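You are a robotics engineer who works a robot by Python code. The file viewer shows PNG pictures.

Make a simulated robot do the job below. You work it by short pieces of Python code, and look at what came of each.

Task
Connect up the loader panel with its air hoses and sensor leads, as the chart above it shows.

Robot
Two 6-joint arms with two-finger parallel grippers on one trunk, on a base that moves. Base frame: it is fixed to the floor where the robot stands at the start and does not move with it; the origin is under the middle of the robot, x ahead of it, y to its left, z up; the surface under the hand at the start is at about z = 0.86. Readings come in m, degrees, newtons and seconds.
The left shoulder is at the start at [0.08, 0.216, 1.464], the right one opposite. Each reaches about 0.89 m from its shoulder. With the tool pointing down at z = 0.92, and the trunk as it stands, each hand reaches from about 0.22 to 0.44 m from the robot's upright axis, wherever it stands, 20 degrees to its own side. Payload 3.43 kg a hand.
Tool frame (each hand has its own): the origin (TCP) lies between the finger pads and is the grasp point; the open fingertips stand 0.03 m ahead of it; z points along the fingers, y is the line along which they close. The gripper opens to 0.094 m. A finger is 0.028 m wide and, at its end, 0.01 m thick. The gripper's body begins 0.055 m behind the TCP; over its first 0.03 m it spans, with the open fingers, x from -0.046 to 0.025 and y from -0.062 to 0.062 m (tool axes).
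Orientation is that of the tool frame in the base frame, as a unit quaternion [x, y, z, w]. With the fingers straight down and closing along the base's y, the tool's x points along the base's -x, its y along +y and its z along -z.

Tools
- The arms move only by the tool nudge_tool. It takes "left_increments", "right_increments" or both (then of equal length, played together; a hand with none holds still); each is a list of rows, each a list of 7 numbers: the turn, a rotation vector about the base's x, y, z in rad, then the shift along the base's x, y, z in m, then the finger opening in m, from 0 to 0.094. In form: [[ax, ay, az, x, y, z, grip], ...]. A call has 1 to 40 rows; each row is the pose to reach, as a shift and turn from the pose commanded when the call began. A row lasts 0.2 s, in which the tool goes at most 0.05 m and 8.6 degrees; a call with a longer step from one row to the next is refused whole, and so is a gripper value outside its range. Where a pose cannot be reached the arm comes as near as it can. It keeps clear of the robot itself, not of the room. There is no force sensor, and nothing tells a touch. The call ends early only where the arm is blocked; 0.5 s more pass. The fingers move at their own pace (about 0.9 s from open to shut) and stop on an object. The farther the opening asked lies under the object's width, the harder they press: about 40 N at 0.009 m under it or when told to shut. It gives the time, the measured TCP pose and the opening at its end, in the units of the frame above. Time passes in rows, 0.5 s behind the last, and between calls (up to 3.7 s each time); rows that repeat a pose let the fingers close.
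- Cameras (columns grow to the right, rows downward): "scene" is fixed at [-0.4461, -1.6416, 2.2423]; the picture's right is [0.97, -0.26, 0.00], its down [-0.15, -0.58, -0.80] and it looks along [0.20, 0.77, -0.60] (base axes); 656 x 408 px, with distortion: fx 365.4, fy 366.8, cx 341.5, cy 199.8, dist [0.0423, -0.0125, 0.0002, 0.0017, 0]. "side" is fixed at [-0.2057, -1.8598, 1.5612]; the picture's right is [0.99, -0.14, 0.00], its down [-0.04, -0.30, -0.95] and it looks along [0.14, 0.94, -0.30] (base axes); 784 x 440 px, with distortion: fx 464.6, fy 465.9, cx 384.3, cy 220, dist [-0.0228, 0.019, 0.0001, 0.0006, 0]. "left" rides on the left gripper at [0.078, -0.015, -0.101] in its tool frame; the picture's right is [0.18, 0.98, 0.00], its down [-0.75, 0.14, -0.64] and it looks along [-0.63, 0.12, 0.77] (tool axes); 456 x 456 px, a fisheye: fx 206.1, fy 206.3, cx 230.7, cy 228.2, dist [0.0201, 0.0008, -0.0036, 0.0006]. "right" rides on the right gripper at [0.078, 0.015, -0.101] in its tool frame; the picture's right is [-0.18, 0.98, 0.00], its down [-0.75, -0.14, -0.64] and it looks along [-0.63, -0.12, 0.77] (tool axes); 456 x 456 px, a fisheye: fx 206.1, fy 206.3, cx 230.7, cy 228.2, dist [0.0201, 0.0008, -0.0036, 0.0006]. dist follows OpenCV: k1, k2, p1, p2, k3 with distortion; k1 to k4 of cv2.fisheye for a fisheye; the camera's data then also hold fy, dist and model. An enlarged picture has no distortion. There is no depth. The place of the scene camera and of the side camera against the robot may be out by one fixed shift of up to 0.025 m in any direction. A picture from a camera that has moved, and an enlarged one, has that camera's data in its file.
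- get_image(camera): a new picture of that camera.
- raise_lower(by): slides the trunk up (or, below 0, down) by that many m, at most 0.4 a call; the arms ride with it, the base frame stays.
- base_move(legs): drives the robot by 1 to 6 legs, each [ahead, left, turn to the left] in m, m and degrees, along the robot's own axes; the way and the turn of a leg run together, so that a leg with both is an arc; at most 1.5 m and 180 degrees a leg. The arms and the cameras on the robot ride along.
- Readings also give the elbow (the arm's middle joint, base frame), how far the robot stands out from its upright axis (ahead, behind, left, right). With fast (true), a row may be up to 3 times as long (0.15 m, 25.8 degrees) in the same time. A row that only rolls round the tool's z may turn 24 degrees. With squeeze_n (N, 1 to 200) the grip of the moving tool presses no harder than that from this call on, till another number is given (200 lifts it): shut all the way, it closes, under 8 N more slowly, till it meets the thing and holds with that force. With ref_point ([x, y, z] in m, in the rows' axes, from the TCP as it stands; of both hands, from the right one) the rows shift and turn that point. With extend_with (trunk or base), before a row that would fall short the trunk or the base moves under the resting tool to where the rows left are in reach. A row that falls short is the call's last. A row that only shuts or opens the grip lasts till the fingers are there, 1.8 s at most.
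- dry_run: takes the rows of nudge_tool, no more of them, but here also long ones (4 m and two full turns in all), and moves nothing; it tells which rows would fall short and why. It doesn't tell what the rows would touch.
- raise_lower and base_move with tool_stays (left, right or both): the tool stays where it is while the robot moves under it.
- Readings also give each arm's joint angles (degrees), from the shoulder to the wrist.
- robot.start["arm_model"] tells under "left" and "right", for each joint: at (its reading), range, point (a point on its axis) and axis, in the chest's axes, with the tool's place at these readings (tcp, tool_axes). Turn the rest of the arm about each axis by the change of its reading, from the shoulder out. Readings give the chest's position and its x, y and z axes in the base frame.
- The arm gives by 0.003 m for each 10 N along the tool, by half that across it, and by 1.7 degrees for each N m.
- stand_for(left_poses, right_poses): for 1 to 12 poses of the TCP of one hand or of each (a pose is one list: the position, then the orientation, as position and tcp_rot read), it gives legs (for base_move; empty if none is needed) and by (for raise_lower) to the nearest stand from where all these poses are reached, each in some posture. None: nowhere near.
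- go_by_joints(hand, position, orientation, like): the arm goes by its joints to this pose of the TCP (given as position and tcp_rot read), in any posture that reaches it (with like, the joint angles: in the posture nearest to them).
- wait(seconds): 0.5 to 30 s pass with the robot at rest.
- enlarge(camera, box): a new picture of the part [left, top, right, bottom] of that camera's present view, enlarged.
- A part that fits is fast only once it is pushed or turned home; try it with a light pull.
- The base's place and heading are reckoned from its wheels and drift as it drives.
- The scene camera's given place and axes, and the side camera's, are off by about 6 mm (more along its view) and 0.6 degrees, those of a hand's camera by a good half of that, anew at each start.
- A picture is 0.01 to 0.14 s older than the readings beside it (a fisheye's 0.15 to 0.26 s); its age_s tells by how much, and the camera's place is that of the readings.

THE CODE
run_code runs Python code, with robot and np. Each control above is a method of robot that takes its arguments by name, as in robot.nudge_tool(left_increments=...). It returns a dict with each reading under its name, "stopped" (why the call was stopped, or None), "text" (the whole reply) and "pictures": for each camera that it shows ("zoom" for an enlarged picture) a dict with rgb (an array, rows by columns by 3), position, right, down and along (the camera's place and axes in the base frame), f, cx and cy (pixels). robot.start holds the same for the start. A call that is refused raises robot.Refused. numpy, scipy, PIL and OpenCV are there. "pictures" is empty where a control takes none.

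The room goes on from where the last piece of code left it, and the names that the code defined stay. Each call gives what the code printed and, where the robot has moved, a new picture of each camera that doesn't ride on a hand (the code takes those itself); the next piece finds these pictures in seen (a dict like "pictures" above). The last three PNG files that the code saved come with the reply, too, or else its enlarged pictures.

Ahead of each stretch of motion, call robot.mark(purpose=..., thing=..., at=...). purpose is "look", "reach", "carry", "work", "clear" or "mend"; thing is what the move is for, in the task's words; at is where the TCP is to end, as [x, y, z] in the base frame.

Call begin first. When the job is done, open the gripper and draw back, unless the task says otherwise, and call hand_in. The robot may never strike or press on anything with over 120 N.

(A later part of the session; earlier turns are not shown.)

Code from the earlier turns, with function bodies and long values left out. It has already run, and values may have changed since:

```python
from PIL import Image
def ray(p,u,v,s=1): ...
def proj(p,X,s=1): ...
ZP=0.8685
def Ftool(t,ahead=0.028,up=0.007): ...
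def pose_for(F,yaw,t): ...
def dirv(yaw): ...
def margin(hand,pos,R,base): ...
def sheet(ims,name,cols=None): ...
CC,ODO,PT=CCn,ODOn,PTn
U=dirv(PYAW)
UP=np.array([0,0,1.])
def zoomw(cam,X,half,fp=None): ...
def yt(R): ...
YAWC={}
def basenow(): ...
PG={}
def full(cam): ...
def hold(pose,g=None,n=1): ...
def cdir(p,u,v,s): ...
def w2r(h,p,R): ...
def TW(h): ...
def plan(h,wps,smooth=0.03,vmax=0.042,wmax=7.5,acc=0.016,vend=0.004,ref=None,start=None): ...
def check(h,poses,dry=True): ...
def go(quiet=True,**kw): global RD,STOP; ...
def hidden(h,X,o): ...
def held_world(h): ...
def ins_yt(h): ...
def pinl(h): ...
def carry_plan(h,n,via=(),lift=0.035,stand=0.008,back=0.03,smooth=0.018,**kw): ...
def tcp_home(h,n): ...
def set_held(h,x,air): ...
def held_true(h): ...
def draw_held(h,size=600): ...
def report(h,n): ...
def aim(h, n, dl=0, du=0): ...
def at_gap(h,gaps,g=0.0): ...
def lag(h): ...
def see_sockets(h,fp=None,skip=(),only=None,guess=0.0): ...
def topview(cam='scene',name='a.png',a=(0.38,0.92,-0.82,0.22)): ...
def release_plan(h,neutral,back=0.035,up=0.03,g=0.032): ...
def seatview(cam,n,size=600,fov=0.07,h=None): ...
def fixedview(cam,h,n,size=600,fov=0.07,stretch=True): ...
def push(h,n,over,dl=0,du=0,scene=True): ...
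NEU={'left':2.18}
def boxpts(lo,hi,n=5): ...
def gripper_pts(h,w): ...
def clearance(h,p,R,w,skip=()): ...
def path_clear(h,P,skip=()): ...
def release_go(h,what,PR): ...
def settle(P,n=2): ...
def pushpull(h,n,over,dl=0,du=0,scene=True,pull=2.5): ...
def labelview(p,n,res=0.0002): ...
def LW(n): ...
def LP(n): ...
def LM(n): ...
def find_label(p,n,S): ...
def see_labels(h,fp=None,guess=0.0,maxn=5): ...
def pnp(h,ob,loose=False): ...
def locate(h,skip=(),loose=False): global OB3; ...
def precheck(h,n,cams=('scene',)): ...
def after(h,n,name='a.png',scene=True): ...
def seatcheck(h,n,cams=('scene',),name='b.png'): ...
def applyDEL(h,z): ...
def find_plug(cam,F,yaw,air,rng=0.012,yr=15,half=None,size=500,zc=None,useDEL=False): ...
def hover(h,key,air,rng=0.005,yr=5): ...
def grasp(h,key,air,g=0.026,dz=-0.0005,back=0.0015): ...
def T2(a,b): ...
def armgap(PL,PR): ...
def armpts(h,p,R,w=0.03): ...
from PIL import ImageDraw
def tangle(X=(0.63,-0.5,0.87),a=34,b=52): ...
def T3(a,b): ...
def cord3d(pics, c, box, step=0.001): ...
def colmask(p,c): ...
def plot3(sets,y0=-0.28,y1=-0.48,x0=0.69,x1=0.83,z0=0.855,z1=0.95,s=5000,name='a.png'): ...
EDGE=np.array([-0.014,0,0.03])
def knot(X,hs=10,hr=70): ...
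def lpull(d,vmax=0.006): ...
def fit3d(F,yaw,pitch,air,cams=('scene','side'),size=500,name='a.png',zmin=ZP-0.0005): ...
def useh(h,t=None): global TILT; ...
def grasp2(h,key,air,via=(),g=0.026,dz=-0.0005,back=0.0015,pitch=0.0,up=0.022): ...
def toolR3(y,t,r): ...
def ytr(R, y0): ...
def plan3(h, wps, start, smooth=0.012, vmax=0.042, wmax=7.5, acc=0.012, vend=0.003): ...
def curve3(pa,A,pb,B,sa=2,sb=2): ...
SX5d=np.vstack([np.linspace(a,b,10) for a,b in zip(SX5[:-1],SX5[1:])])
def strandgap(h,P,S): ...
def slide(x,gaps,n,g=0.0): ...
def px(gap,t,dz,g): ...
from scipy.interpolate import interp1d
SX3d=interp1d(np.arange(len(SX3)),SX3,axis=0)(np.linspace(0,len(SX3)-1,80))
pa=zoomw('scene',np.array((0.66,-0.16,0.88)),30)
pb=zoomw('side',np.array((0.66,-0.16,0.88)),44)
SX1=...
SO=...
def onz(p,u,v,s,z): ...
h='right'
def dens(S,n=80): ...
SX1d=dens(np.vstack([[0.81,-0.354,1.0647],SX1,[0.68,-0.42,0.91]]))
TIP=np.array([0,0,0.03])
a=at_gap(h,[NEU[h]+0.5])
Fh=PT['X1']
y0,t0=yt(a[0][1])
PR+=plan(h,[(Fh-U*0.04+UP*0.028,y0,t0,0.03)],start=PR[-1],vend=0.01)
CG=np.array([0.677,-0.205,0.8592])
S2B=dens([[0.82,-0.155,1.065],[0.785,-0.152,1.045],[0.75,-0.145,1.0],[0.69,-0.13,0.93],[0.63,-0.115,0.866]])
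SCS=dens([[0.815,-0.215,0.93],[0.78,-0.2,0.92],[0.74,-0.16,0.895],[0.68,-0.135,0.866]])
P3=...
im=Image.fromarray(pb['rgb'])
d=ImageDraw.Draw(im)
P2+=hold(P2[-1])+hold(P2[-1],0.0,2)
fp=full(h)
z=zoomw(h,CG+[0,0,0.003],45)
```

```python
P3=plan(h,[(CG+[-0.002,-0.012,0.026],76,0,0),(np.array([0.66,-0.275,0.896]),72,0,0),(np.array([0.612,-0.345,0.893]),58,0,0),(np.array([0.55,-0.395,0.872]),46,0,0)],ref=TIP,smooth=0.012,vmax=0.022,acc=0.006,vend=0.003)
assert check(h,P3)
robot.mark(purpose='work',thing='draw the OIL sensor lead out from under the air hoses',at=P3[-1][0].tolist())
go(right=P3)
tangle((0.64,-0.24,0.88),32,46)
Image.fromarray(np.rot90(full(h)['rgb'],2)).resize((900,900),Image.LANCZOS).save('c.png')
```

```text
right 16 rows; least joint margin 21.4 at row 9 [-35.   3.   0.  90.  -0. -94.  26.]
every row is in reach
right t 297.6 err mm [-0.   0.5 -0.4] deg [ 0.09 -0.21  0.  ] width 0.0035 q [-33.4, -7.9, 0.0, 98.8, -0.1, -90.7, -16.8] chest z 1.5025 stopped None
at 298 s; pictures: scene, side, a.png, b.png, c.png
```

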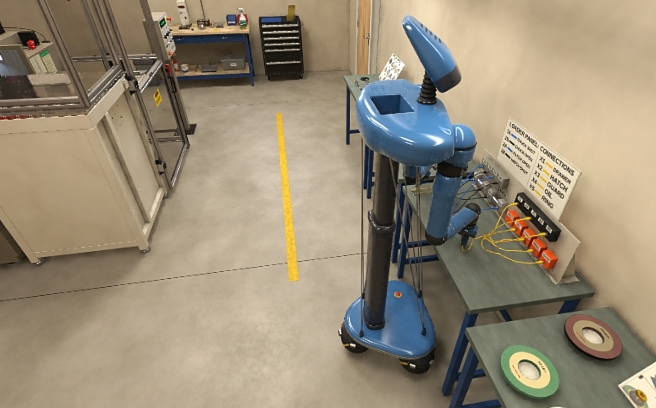

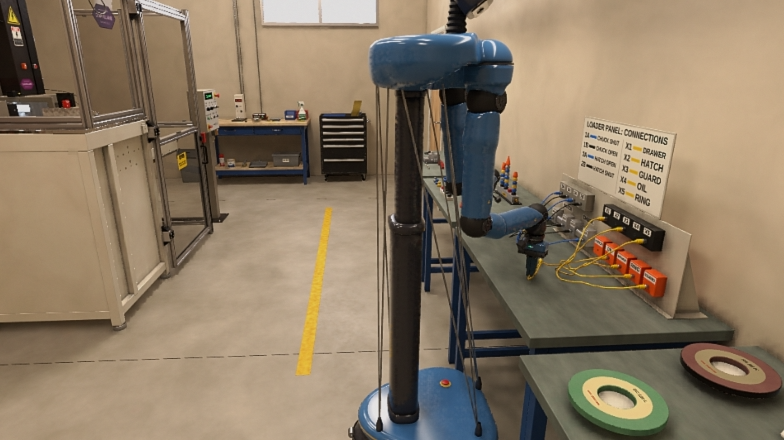

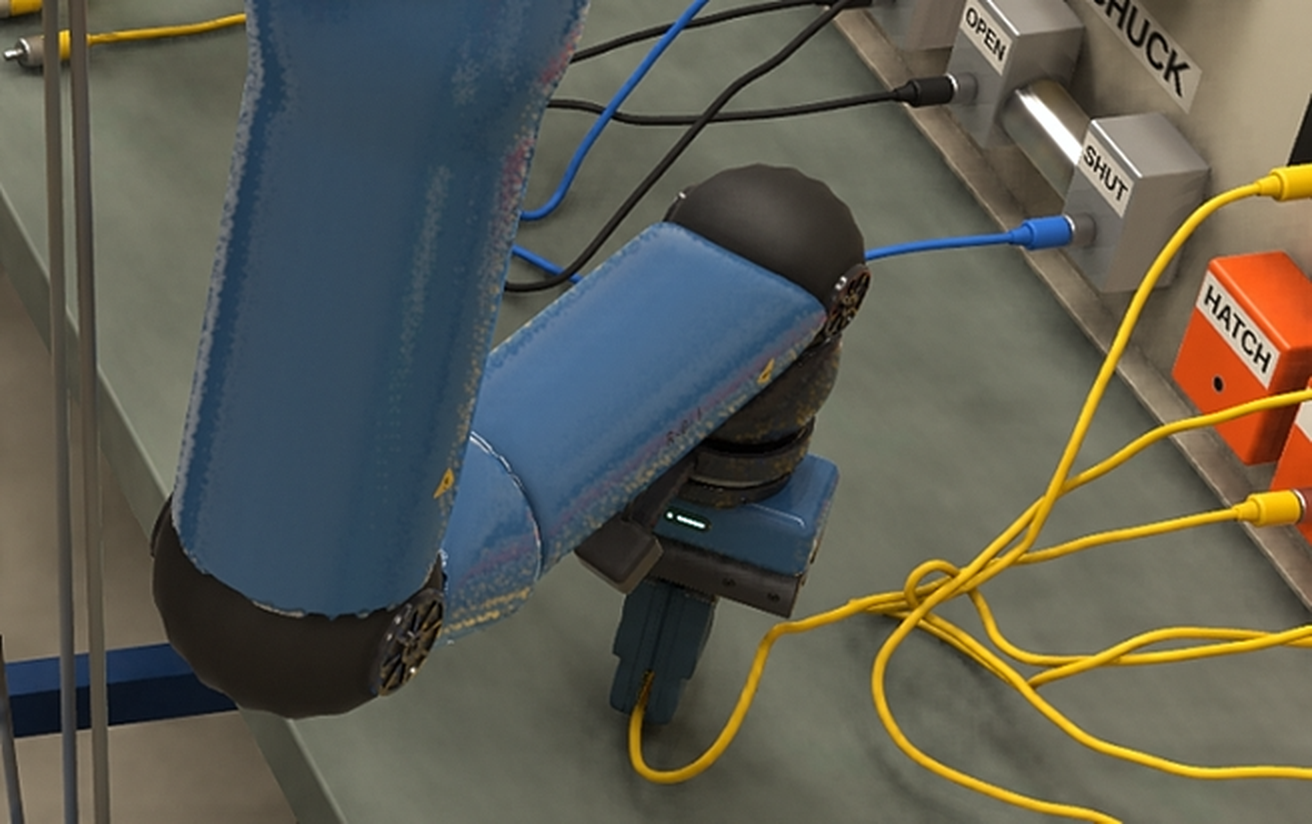

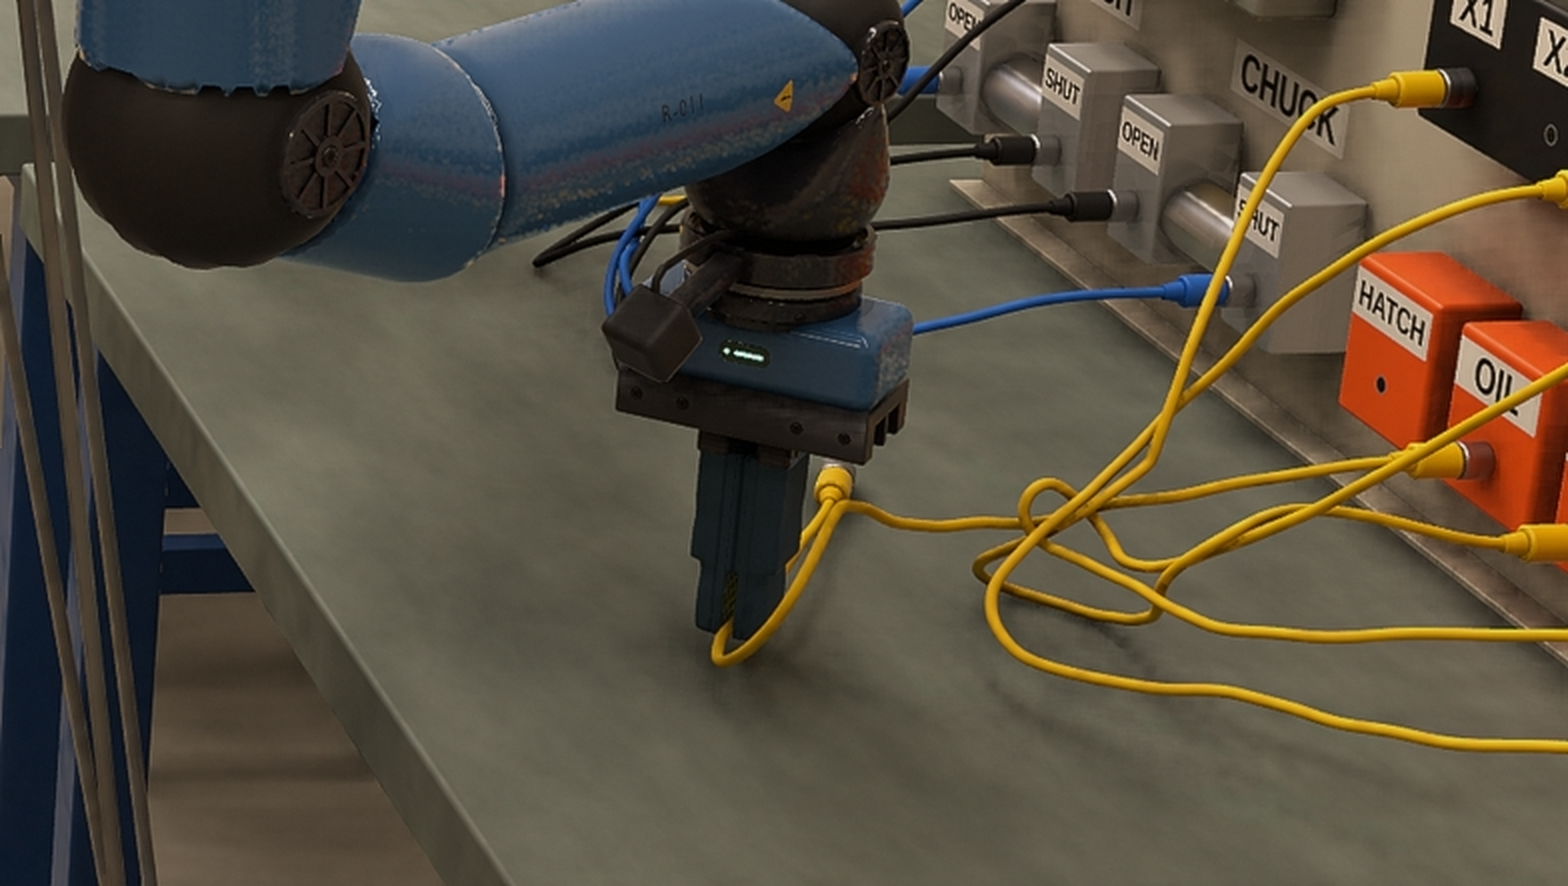

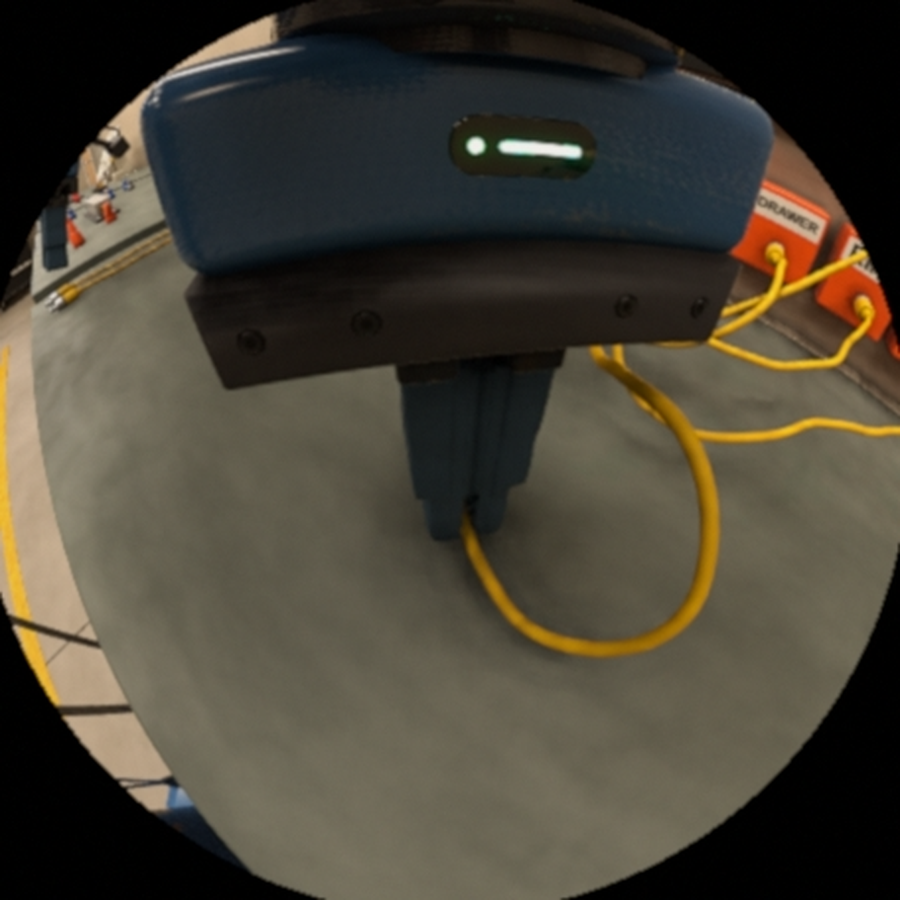

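```python
pb=zoomw('side',np.array((0.64,-0.24,0.88)),46); s=1568/pb['rgb'].shape[1]
F0=onz(pb,836,470,s,ZP); F1=onz(pb,830,500,s,ZP); print(F0,F1,np.degrees(np.arctan2(*(F0-F1)[1::-1])))
F,y,im=find_plug('side',F0,62,False,rng=0.012,yr=12); print(F,y)
sheet([im.resize((700,700))],'a.png')
pa=zoomw('scene',np.array((0.64,-0.24,0.88)),32)
SO=curve3(pa,[(636,740),(660,777),(720,750),(755,680),(775,632),(830,615),(880,602),(1100,540)],pb,[(722,635),(717,655),(728,661),(760,638),(800,580),(830,520),(845,504),(880,515),(920,526),(1020,521),(1130,502),(1250,480),(1400,462)],1312/pa['rgb'].shape[1],s); print(np.round(SO,3))
```

```text
[ 0.6652 -0.2412  0.8666] [ 0.6478 -0.2715  0.8666] 60.16779289295278
side plug [ 0.6647 -0.2438  0.8666] 58.5
[ 0.6647 -0.2438  0.8666] 58.46846907953873
[[ 0.53  -0.42   0.876]
 [ 0.521 -0.452  0.887]
 [ 0.529 -0.472  0.92 ]
 [ 0.548 -0.457  0.94 ]
 [ 0.577 -0.427  0.932]
 [ 0.618 -0.407  0.914]
 [ 0.644 -0.403  0.913]
 [ 0.747 -0.4    0.922]]
at 298 s; pictures: a.png
```

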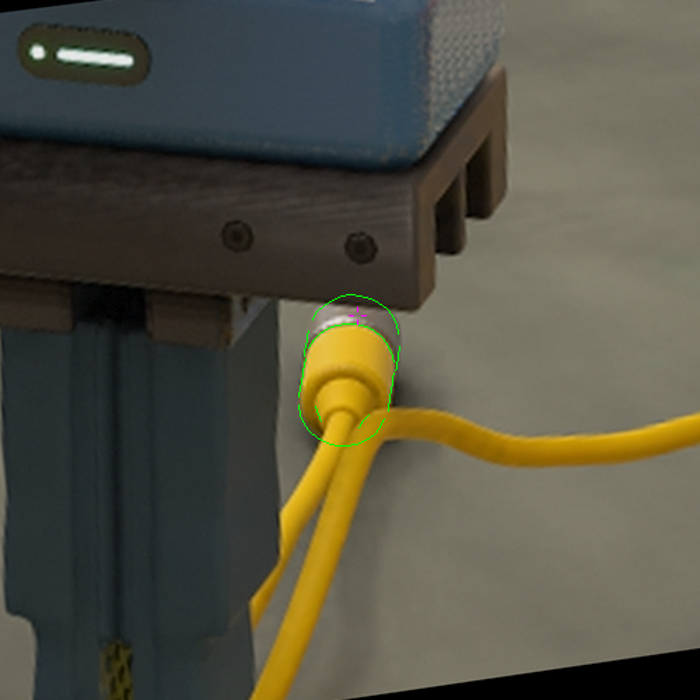

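```python
PG['Yd2']=(F,y); useh(h,25)
p0,R0=TW(h); cur=(p0,R0,0.0,YAWC[h]); F0=p0+R0@Ftool(25)
PR=hold(cur,0.03)
PR+=plan(h,[(F0+[0.005,0.012,0.045],48,3,0.03),(F-0.045*dirv(y)+UP*0.05,56,20,0.03),(F+UP*0.028,y,25,0.03)],start=PR[-1],smooth=0.012,acc=0.012,vend=0.003)
assert check(h,PR); strandgap(h,PR,dens(SO[2:])); strandgap(h,PR,SX1d)
robot.mark(purpose='reach',thing='free plug of the OIL sensor lead',at=pose_for(F,y,25)[0].tolist())
go(right=settle(PR,1))
F2,y2,im=find_plug('side',F,y,False,rng=0.012,yr=12); 
hover(h,'Yd2',False,rng=0.008,yr=10)
Image.fromarray(zoomw('side',np.array((0.64,-0.3,0.88)),46)['rgb']).resize((1568,886),Image.LANCZOS).save('b.png')
```

```text
right 11 rows; least joint margin 20.4 at row 3 [-34.  -8.   0. 106.  -1. -95.  19.]
every row is in reach
strand gap mm [12. 10. 11. 17. 34. 52. 66. 57. 50. 48. 48.]
strand gap mm [87. 90. 96. 96. 90. 83. 77. 71. 71. 72. 73.]
right t 300.9 err mm [ 0. -0.  1.] deg [-0.03  0.07 -0.12] width 0.0305 q [-36.3, 4.1, 0.0, 85.8, 11.7, -67.6, -28.5] chest z 1.5025 stopped None
side plug [ 0.6543 -0.2511  0.8666] 66.5
  sockets used: ['HATCH']
  labels used: ['HATCH']
pnp deg [-0.07 -0.07 -0.04] mm along,left,up [ 0.12 -0.26  0.44] res [0.5 0.8]
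right plug [ 0.656  -0.2408  0.8666] 70.1
moved by [-8.6  3.   0. ] 11.6
at 301 s; pictures: scene, side, a.png, b.png
```

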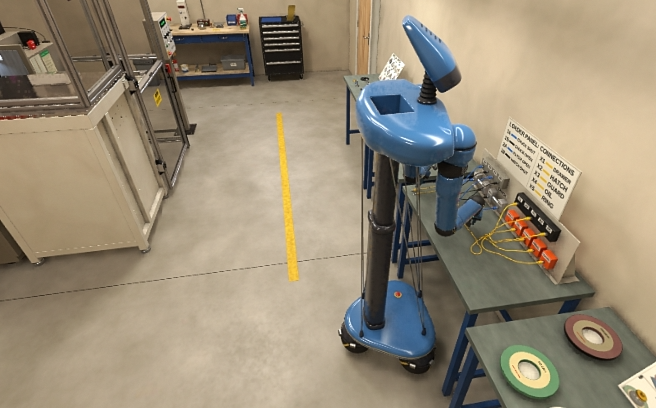

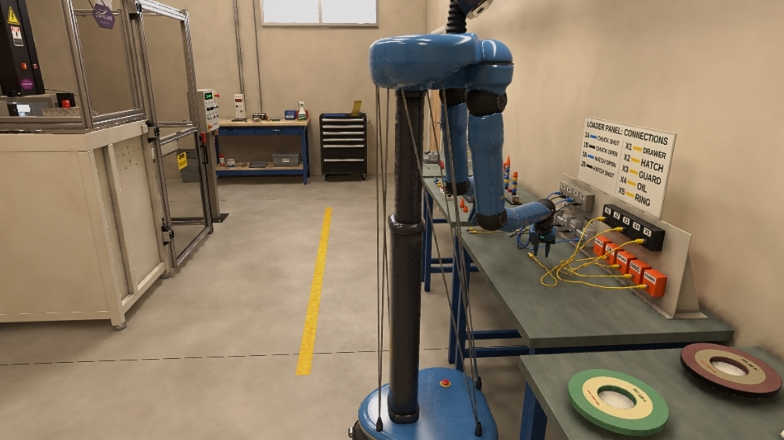

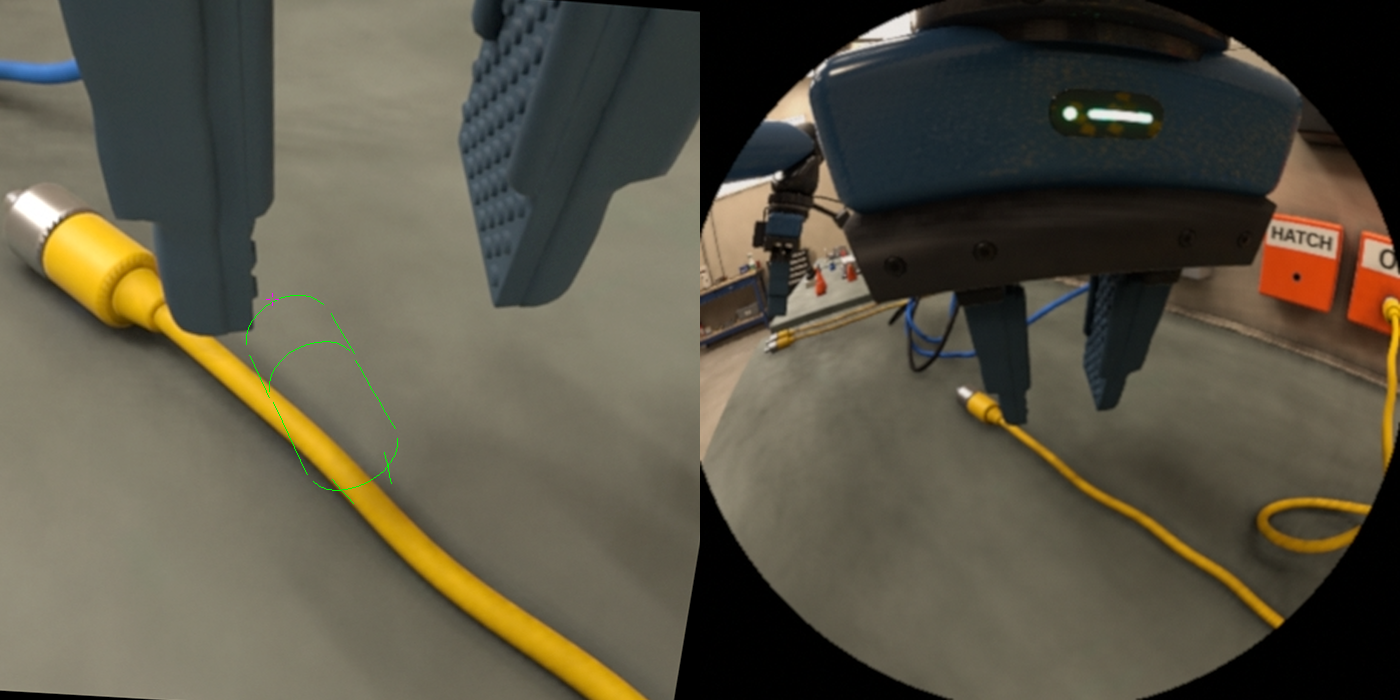

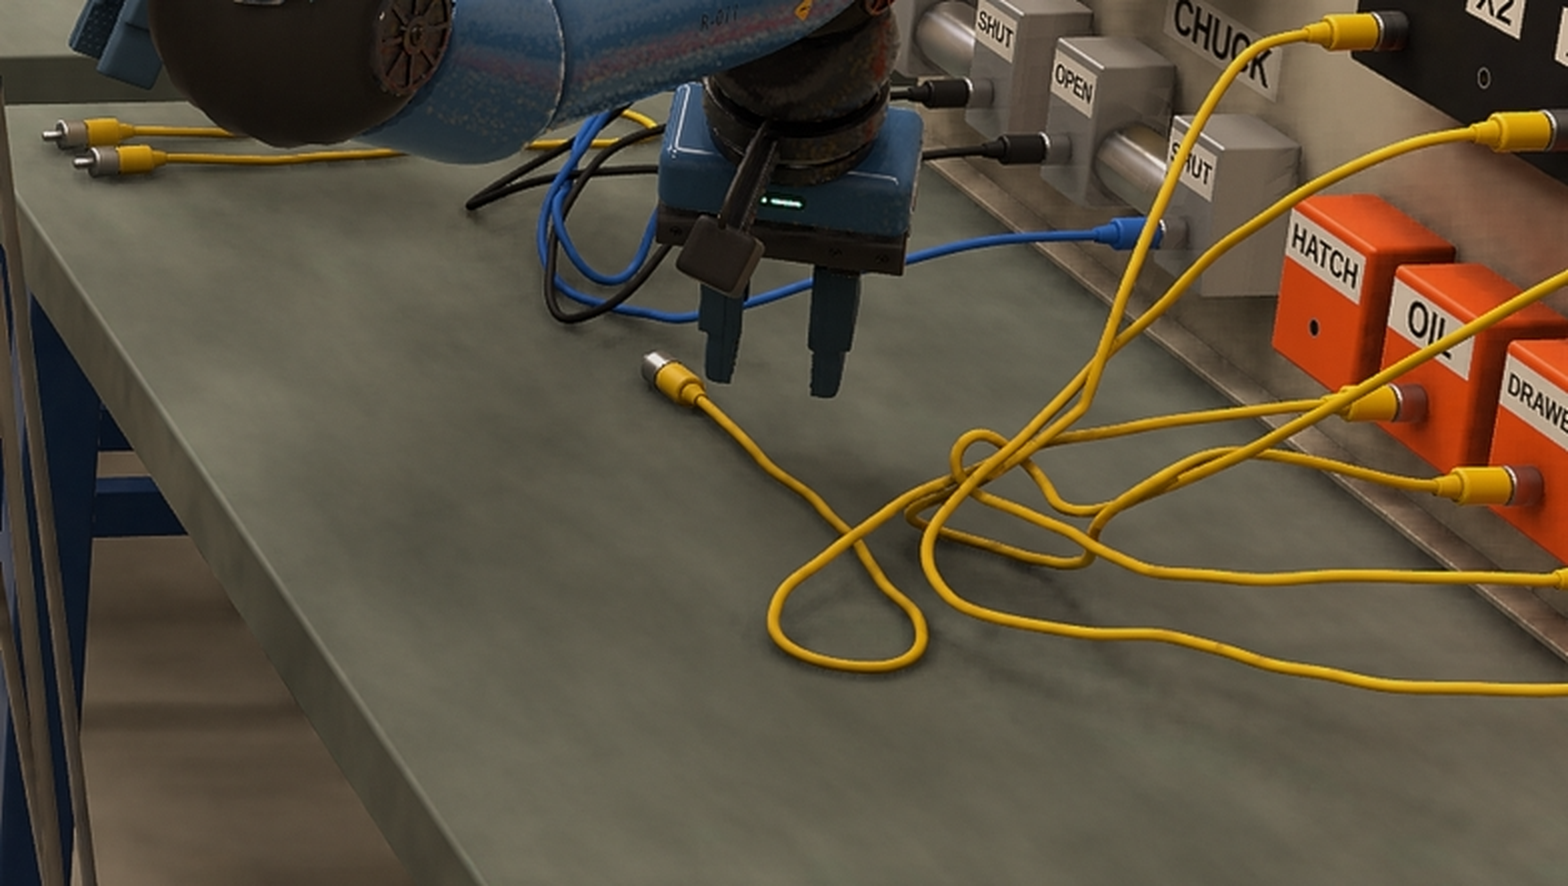

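```python
pb=zoomw('side',np.array((0.64,-0.3,0.88)),46); s=1568/pb['rgb'].shape[1]
F0=onz(pb,655,366,s,ZP); F1=onz(pb,700,400,s,ZP); y0=np.degrees(np.arctan2(*(F0-F1)[1::-1])); print(F0,F1,y0)
Fs,ys,im1=find_plug('side',F0,y0,False,rng=0.012,yr=12)
Fh_,yh,im2=find_plug('right',Fs,ys,False,rng=0.008,yr=8,size=700,useDEL=True)
sheet([im1.resize((700,700)),im2],'a.png')
topview('side','b.png')
```

```text
[ 0.6404 -0.1846  0.8666] [ 0.6426 -0.2238  0.8666] 93.13377478513381
side plug [ 0.64   -0.1865  0.8666] 94.1
right plug [ 0.6411 -0.186   0.8666] 92.5
at 301 s; pictures: a.png, b.png
```

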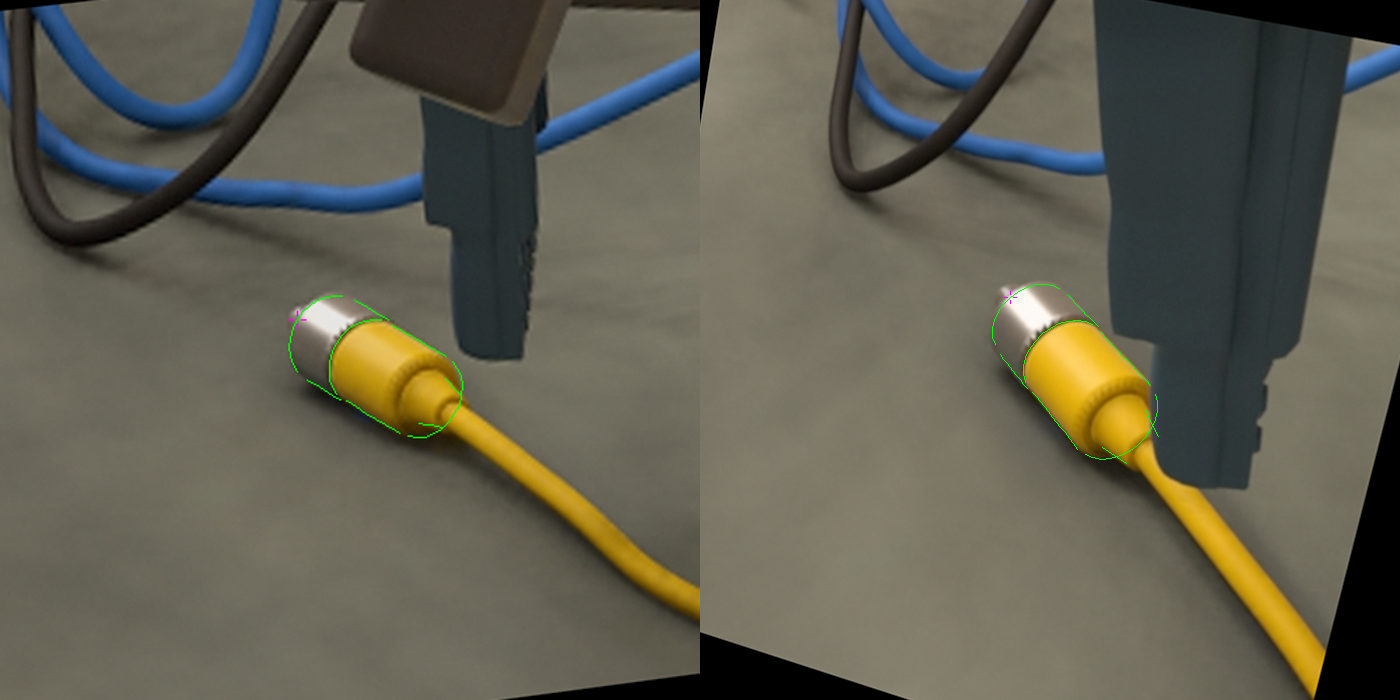

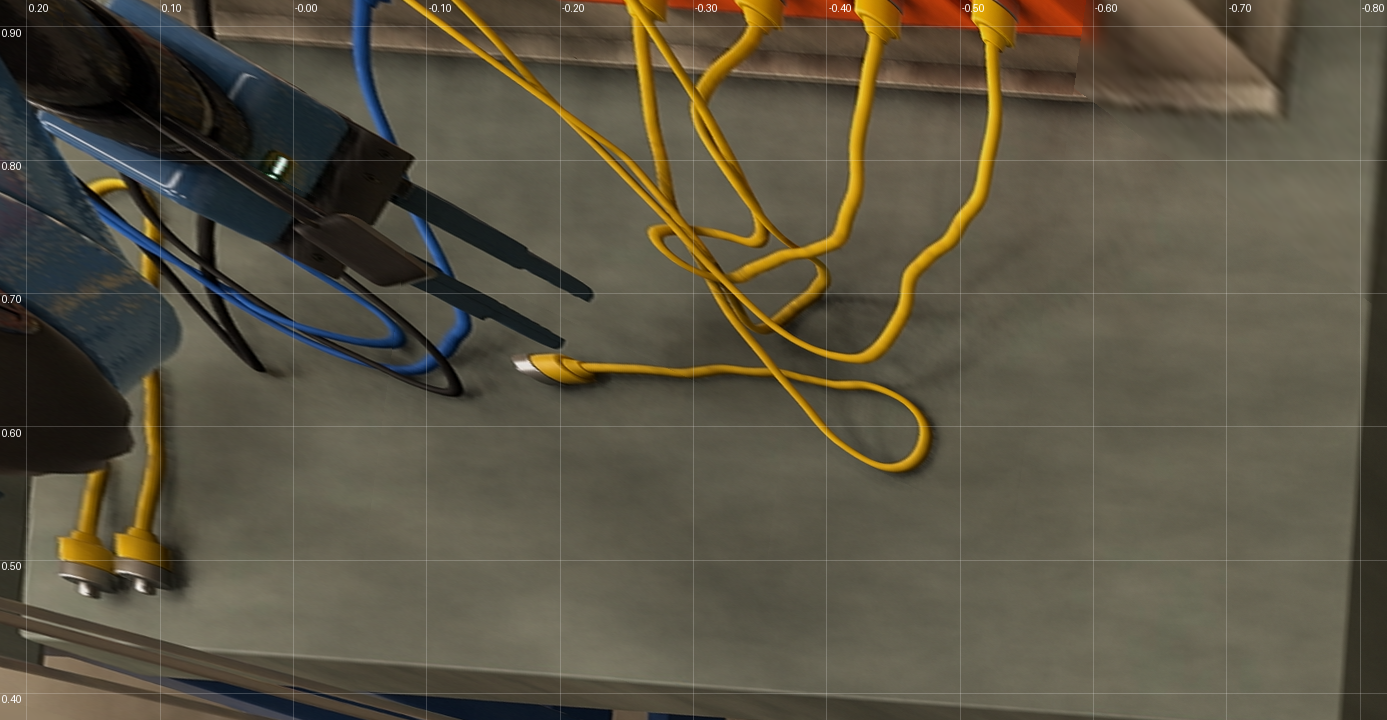

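```python
PG['Yd2']=(np.array([0.6408,-0.186,ZP]),93.0)
F,y=PG['Yd2']
robot.mark(purpose='reach',thing='free plug of the OIL sensor lead',at=pose_for(F,y,25)[0].tolist())
grasp2('right','Yd2',False,g=0.03,dz=-0.0006,back=0.001,up=0.024)
```

```text
right 14 rows; least joint margin 41.2 at row 7 [-37.  13.   0.  74. -22. -74.  62.]
every row is in reach
right t 304.5 err mm [-0.6 -0.3  1. ] deg [-0.09 -0.13 -0.1 ] width 0.0127 q [-37.9, 14.8, 0.0, 66.7, 22.7, -69.7, -65.0] chest z 1.5025 stopped None
  sockets used: []
  labels used: ['CO']
pnp deg [ 0.05 -0.14  0.06] mm along,left,up [-0.27  0.21  0.71] res [0.3]
up by landmarks -0.13
held right along,left,up mm, yaw,pitch deg [ 1.24  0.03 -0.13 -1.53  1.69] score 2.69
held right along,left,up mm, yaw,pitch deg [ 1.13  0.01 -0.13  0.    0.6 ] score 2.465
at 304 s; pictures: scene, side, a.png
```

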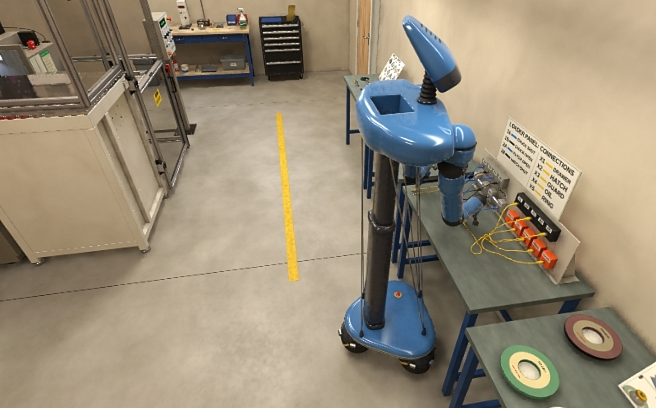

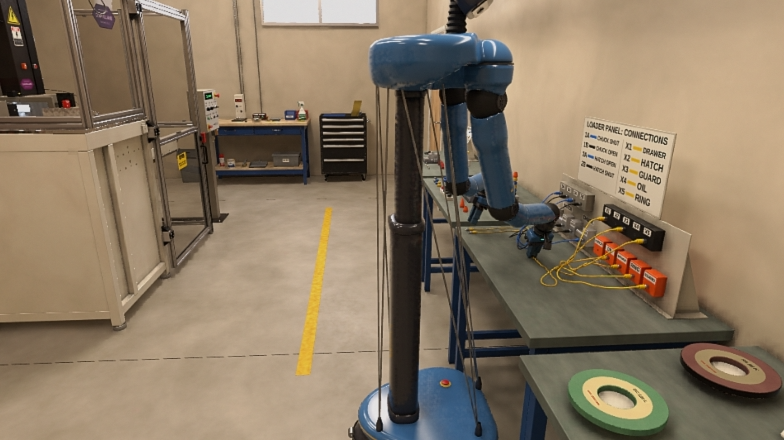

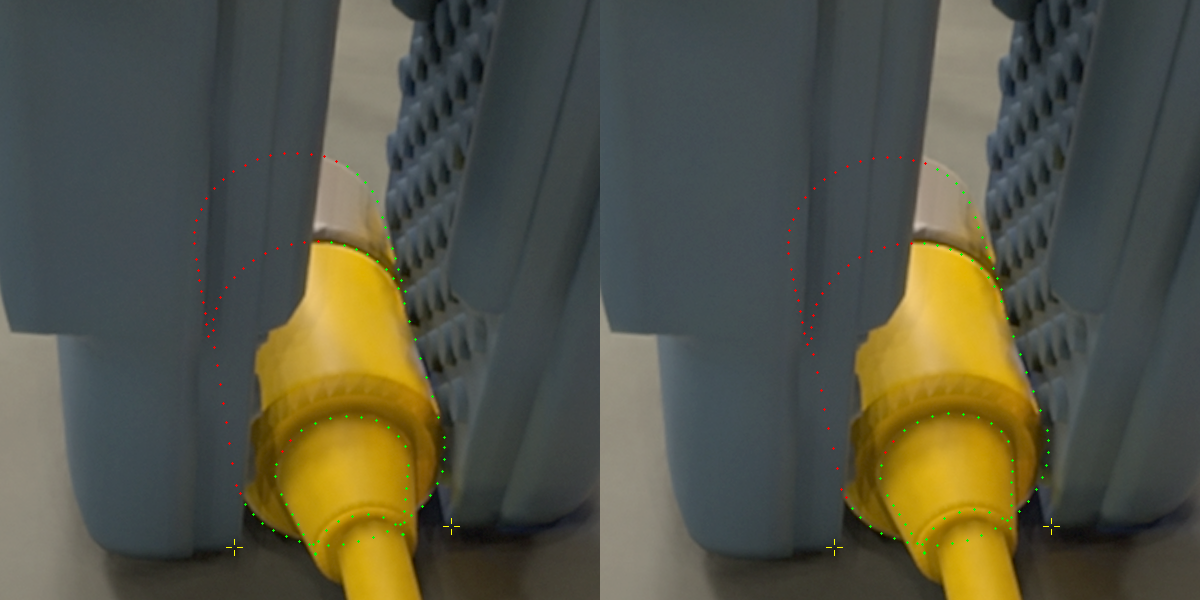

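```python
set_held('right',[1.2,-0.1,-0.2,0,0.6],False)
SX3d=dens([[0.80,-0.474,1.064],[0.77,-0.468,1.052],[0.745,-0.455,1.02],[0.72,-0.44,0.975],[0.69,-0.43,0.935],[0.65,-0.435,0.895],[0.635,-0.46,0.875]])
via=[((0.635,-0.24,0.94),72),((0.625,-0.35,1.0),38),((0.66,-0.47,1.055),8),((0.745,-0.53,1.072),-4)]
P=carry_plan('right','X4',via=via,lift=0.025,back=0.025,smooth=0.018,acc=0.011,vend=0.002)
check('right',P); path_clear('right',P)
print([round(margin('right',*w2r('right',x[0],x[1]),basenow())[0]) for x in P])
for S in (SX1d,SX3d,SX5d): strandgap(h,P,S)
```

```text
right 21 rows; least joint margin 16.5 at row 15 [ -9.   2.   0. 121.   3. -98.  -6.]
every row is in reach
clear mm: {'up': (np.float64(20.8), 20)}
[44, 41, 39, 37, 35, 34, 33, 31, 29, 26, 23, 20, 18, 18, 17, 17, 17, 19, 20, 21, 21]
strand gap mm [ 64.  70.  81.  90.  89.  89.  97. 101.  95.  90.  90.  99. 107. 117. 124. 135. 141. 145. 148. 150. 151.]
strand gap mm [ 81.  87.  92. 105. 126. 118. 118. 115. 109. 106.  98.  94.  95.  91.  72.  59.  52.  46.  43.  42.  41.]
strand gap mm [129. 134. 136. 144. 159. 167. 163. 160. 151. 143. 135. 128. 119. 106.  82.  60.  43.  33.  29.  32.  34.]
at 304 s; pictures: scene, side
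```

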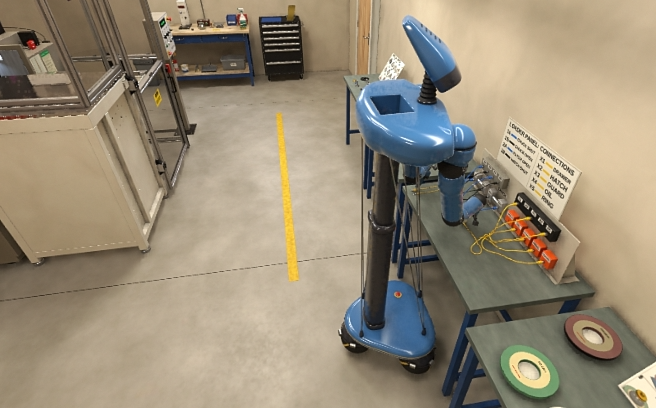

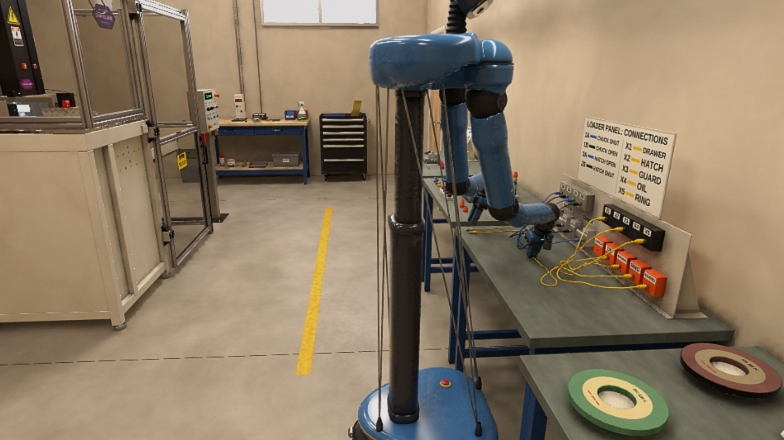

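```python
robot.mark(purpose='carry',thing='OIL sensor lead to socket X4',at=tcp_home('right','X4'))
go(right=settle(P,1))
precheck('right','X4',('scene','side'))
Image.fromarray(zoomw('side',np.array((0.70,-0.44,0.95)),56)['rgb']).resize((1568,886),Image.LANCZOS).save('b.png')
```

```text
right t 308.9 err mm [0.8 1.5 1.3] deg [ 0.12 -0.09  0.01] width 0.0127 q [-6.5, 14.0, 0.0, 104.3, -2.7, -94.0, 5.7] chest z 1.5025 stopped None
reading minus command along,left,up [0.7 1.6 1.3]
  sockets used: ['X2', 'HATCH']
  labels used: ['X3', 'X2', 'X1', 'DRAWER']
pnp deg [-0.16  0.21  0.06] mm along,left,up [-3.26  0.97  0.4 ] res [0.4 0.5 2.  2.6 1.8 4.3]
tip vs X4 along,left,up mm [-11.36   0.93   0.27] axis yaw,pitch [ 0.06 -0.2 ]
at 309 s; pictures: scene, side, a.png, b.png
```

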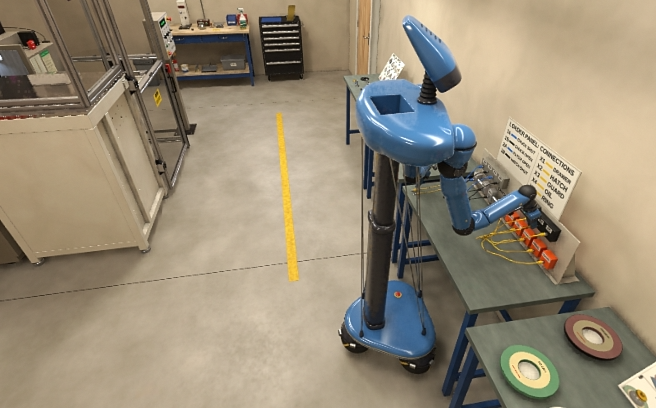

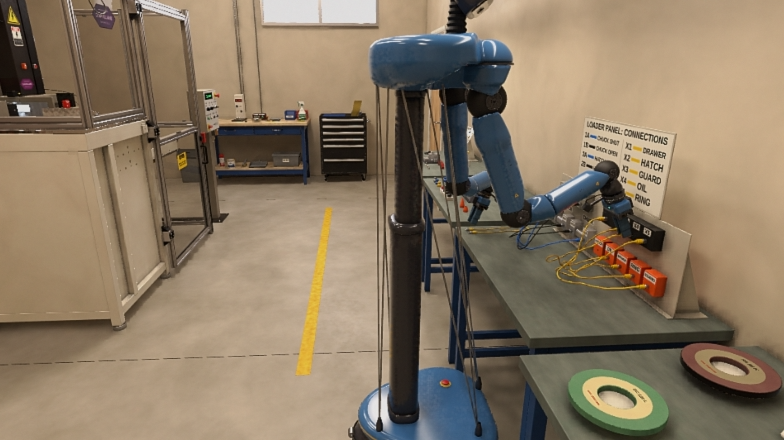

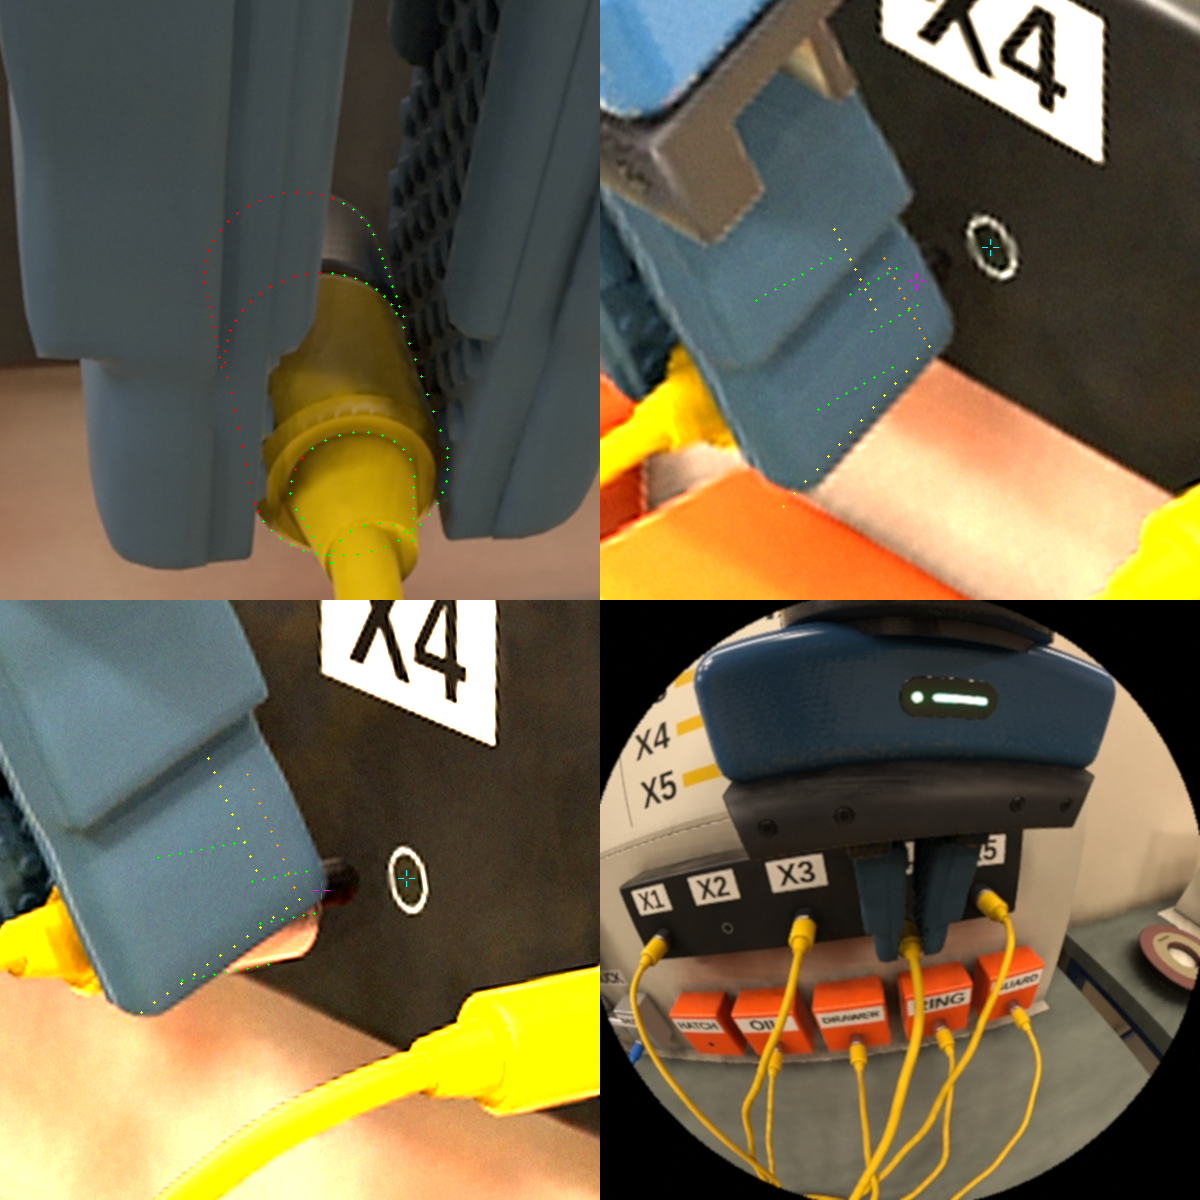

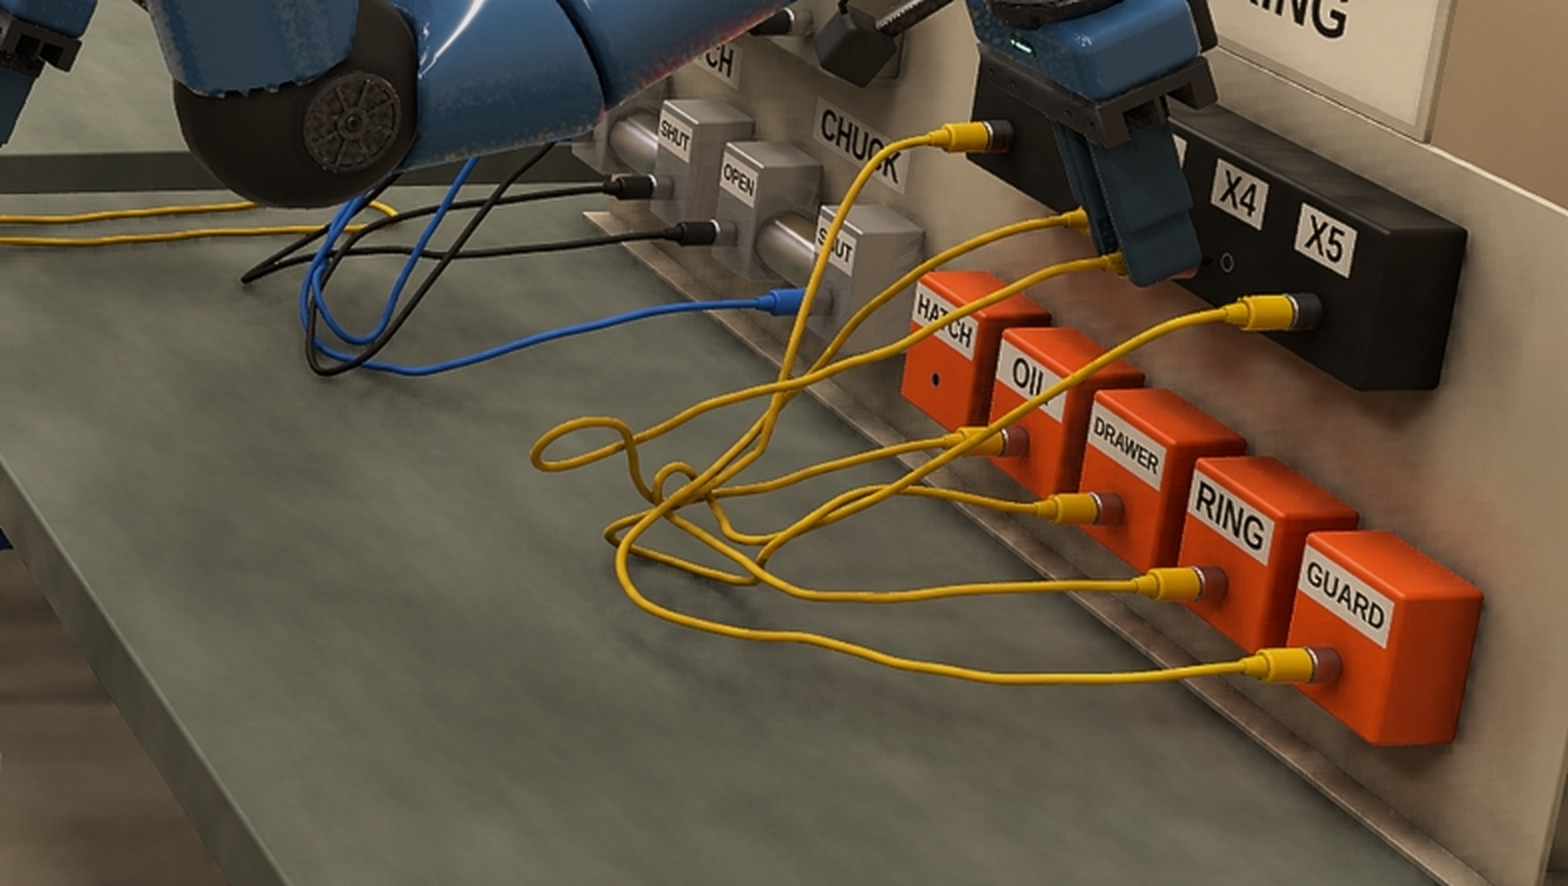

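```python
fp=full(h); ob,si=see_sockets(h,fp,skip=(),guess=0.0); ol=see_labels(h,fp,guess=0.0,maxn=6)
print([ (o[0] if isinstance(o[0],str) else type(o[0])) for o in ol], ol[0])
```

```text
  sockets used: ['X2', 'HATCH']
  labels used: ['X3', 'X2', 'X1', 'DRAWER', 'RING', 'OIL']
[<class 'int'>, <class 'int'>, <class 'int'>, <class 'int'>, <class 'int'>, <class 'int'>] (110, 'right', {'position': array([ 0.6792, -0.5094,  1.151 ]), 'right': array([0.2343, 0.9692, 0.0765]), 'down': array([ 0.4103, -0.17  ,  0.8959]), 'along': array([ 0.8813, -0.1785, -0.4375]), 'f': 840.8, 'cx': -133.4, 'cy': 138.5, 'age_s': 0.228, 'rgb': array([[[121,  74,  52],
        [120,  73,  51],
        [120,  74,  52],
        ...,
        [ 45,  40,  31],
        [ 46,  41,  33],
        [ 46,  40,  32]],

       [[119,  74,  53],
        [118,  73,  51],
        [118,  73,  52],
        ...,
        [ 45,  39,  31],
        [ 46,  40,  32],
        [ 46,  39,  32]],

       [[117,  74,  53],
        [115,  72,  51],
        [115,  71,  51],
        ...,
        [ 47,  39,  32],
        [ 47,  39,  32],
        [ 45,  39,  31]],

       ...,

       [[ 69,  60,  51],
        [ 71,  62,  54],
        [ 72,  63,  55],
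        ...,
        [130, 117, 105],
        [130, 117, 105],
        [128, 115, 103]],

       [[ 73,  64,  55],
        [ 76,  66,  58],
        [ 76,  66,  58],
        ...,
        [134, 121, 108],
        [132, 119, 106],
        [131, 118, 105]],

       [[ 77,  67,  59],
        [ 79,  69,  60],
        [ 78,  68,  59],
        ...,
        [137, 124, 111],
        [136, 123, 110],
        [135, 121, 108]]], shape=(456, 456, 3), dtype=uint8)}, 'L_X3', array([0.3549, 0.094 , 0.9302]), np.float64(0.0014880407820373556))
at 309 s; pictures: 1829_zoom.png, 1830_zoom.png, 1831_zoom.png
```

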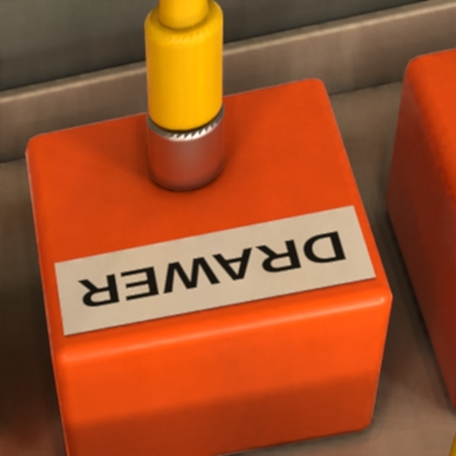

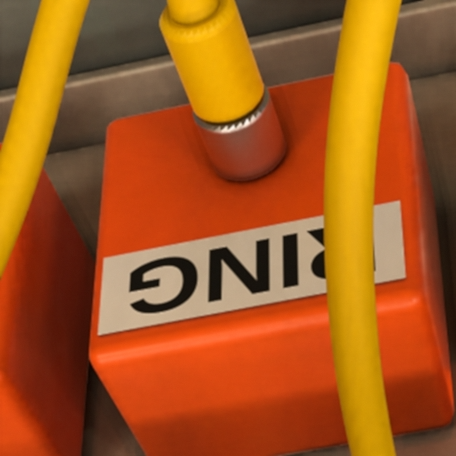

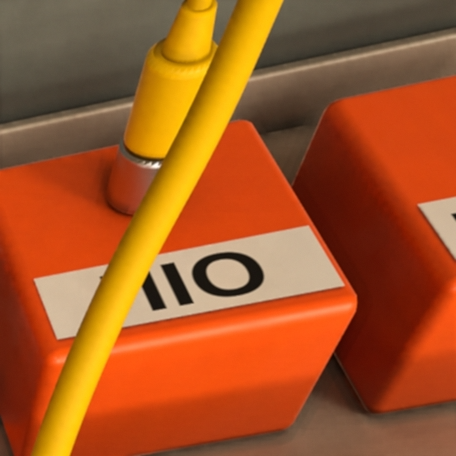

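```python
pnp(h,ob+ol); report(h,'X4')
pnp(h,ob+ol[:3]); report(h,'X4')
precheck('right','X4',('scene','side'))
```

```text
pnp deg [-0.14  0.25  0.03] mm along,left,up [-3.13  1.07  0.27] res [0.6 0.5 1.8 3.  1.5 4.7 1.6 2.2]
tip vs X4 along,left,up mm [-11.25   1.02   0.11] axis yaw,pitch [ 0.03 -0.24]
pnp deg [-0.16  0.31  0.19] mm along,left,up [-2.12  1.44  0.12] res [0.6 0.8 0.9 2.9 1.6]
tip vs X4 along,left,up mm [-10.26   1.47  -0.08] axis yaw,pitch [ 0.19 -0.3 ]
reading minus command along,left,up [0.7 1.6 1.3]
  sockets used: ['X2', 'HATCH']
  labels used: ['X3', 'X2', 'X1', 'DRAWER']
pnp deg [-0.15  0.21  0.06] mm along,left,up [-3.26  0.97  0.4 ] res [0.4 0.5 2.  2.6 1.7 4.4]
tip vs X4 along,left,up mm [-11.35   0.93   0.26] axis yaw,pitch [ 0.06 -0.2 ]
at 309 s; pictures: a.png
```

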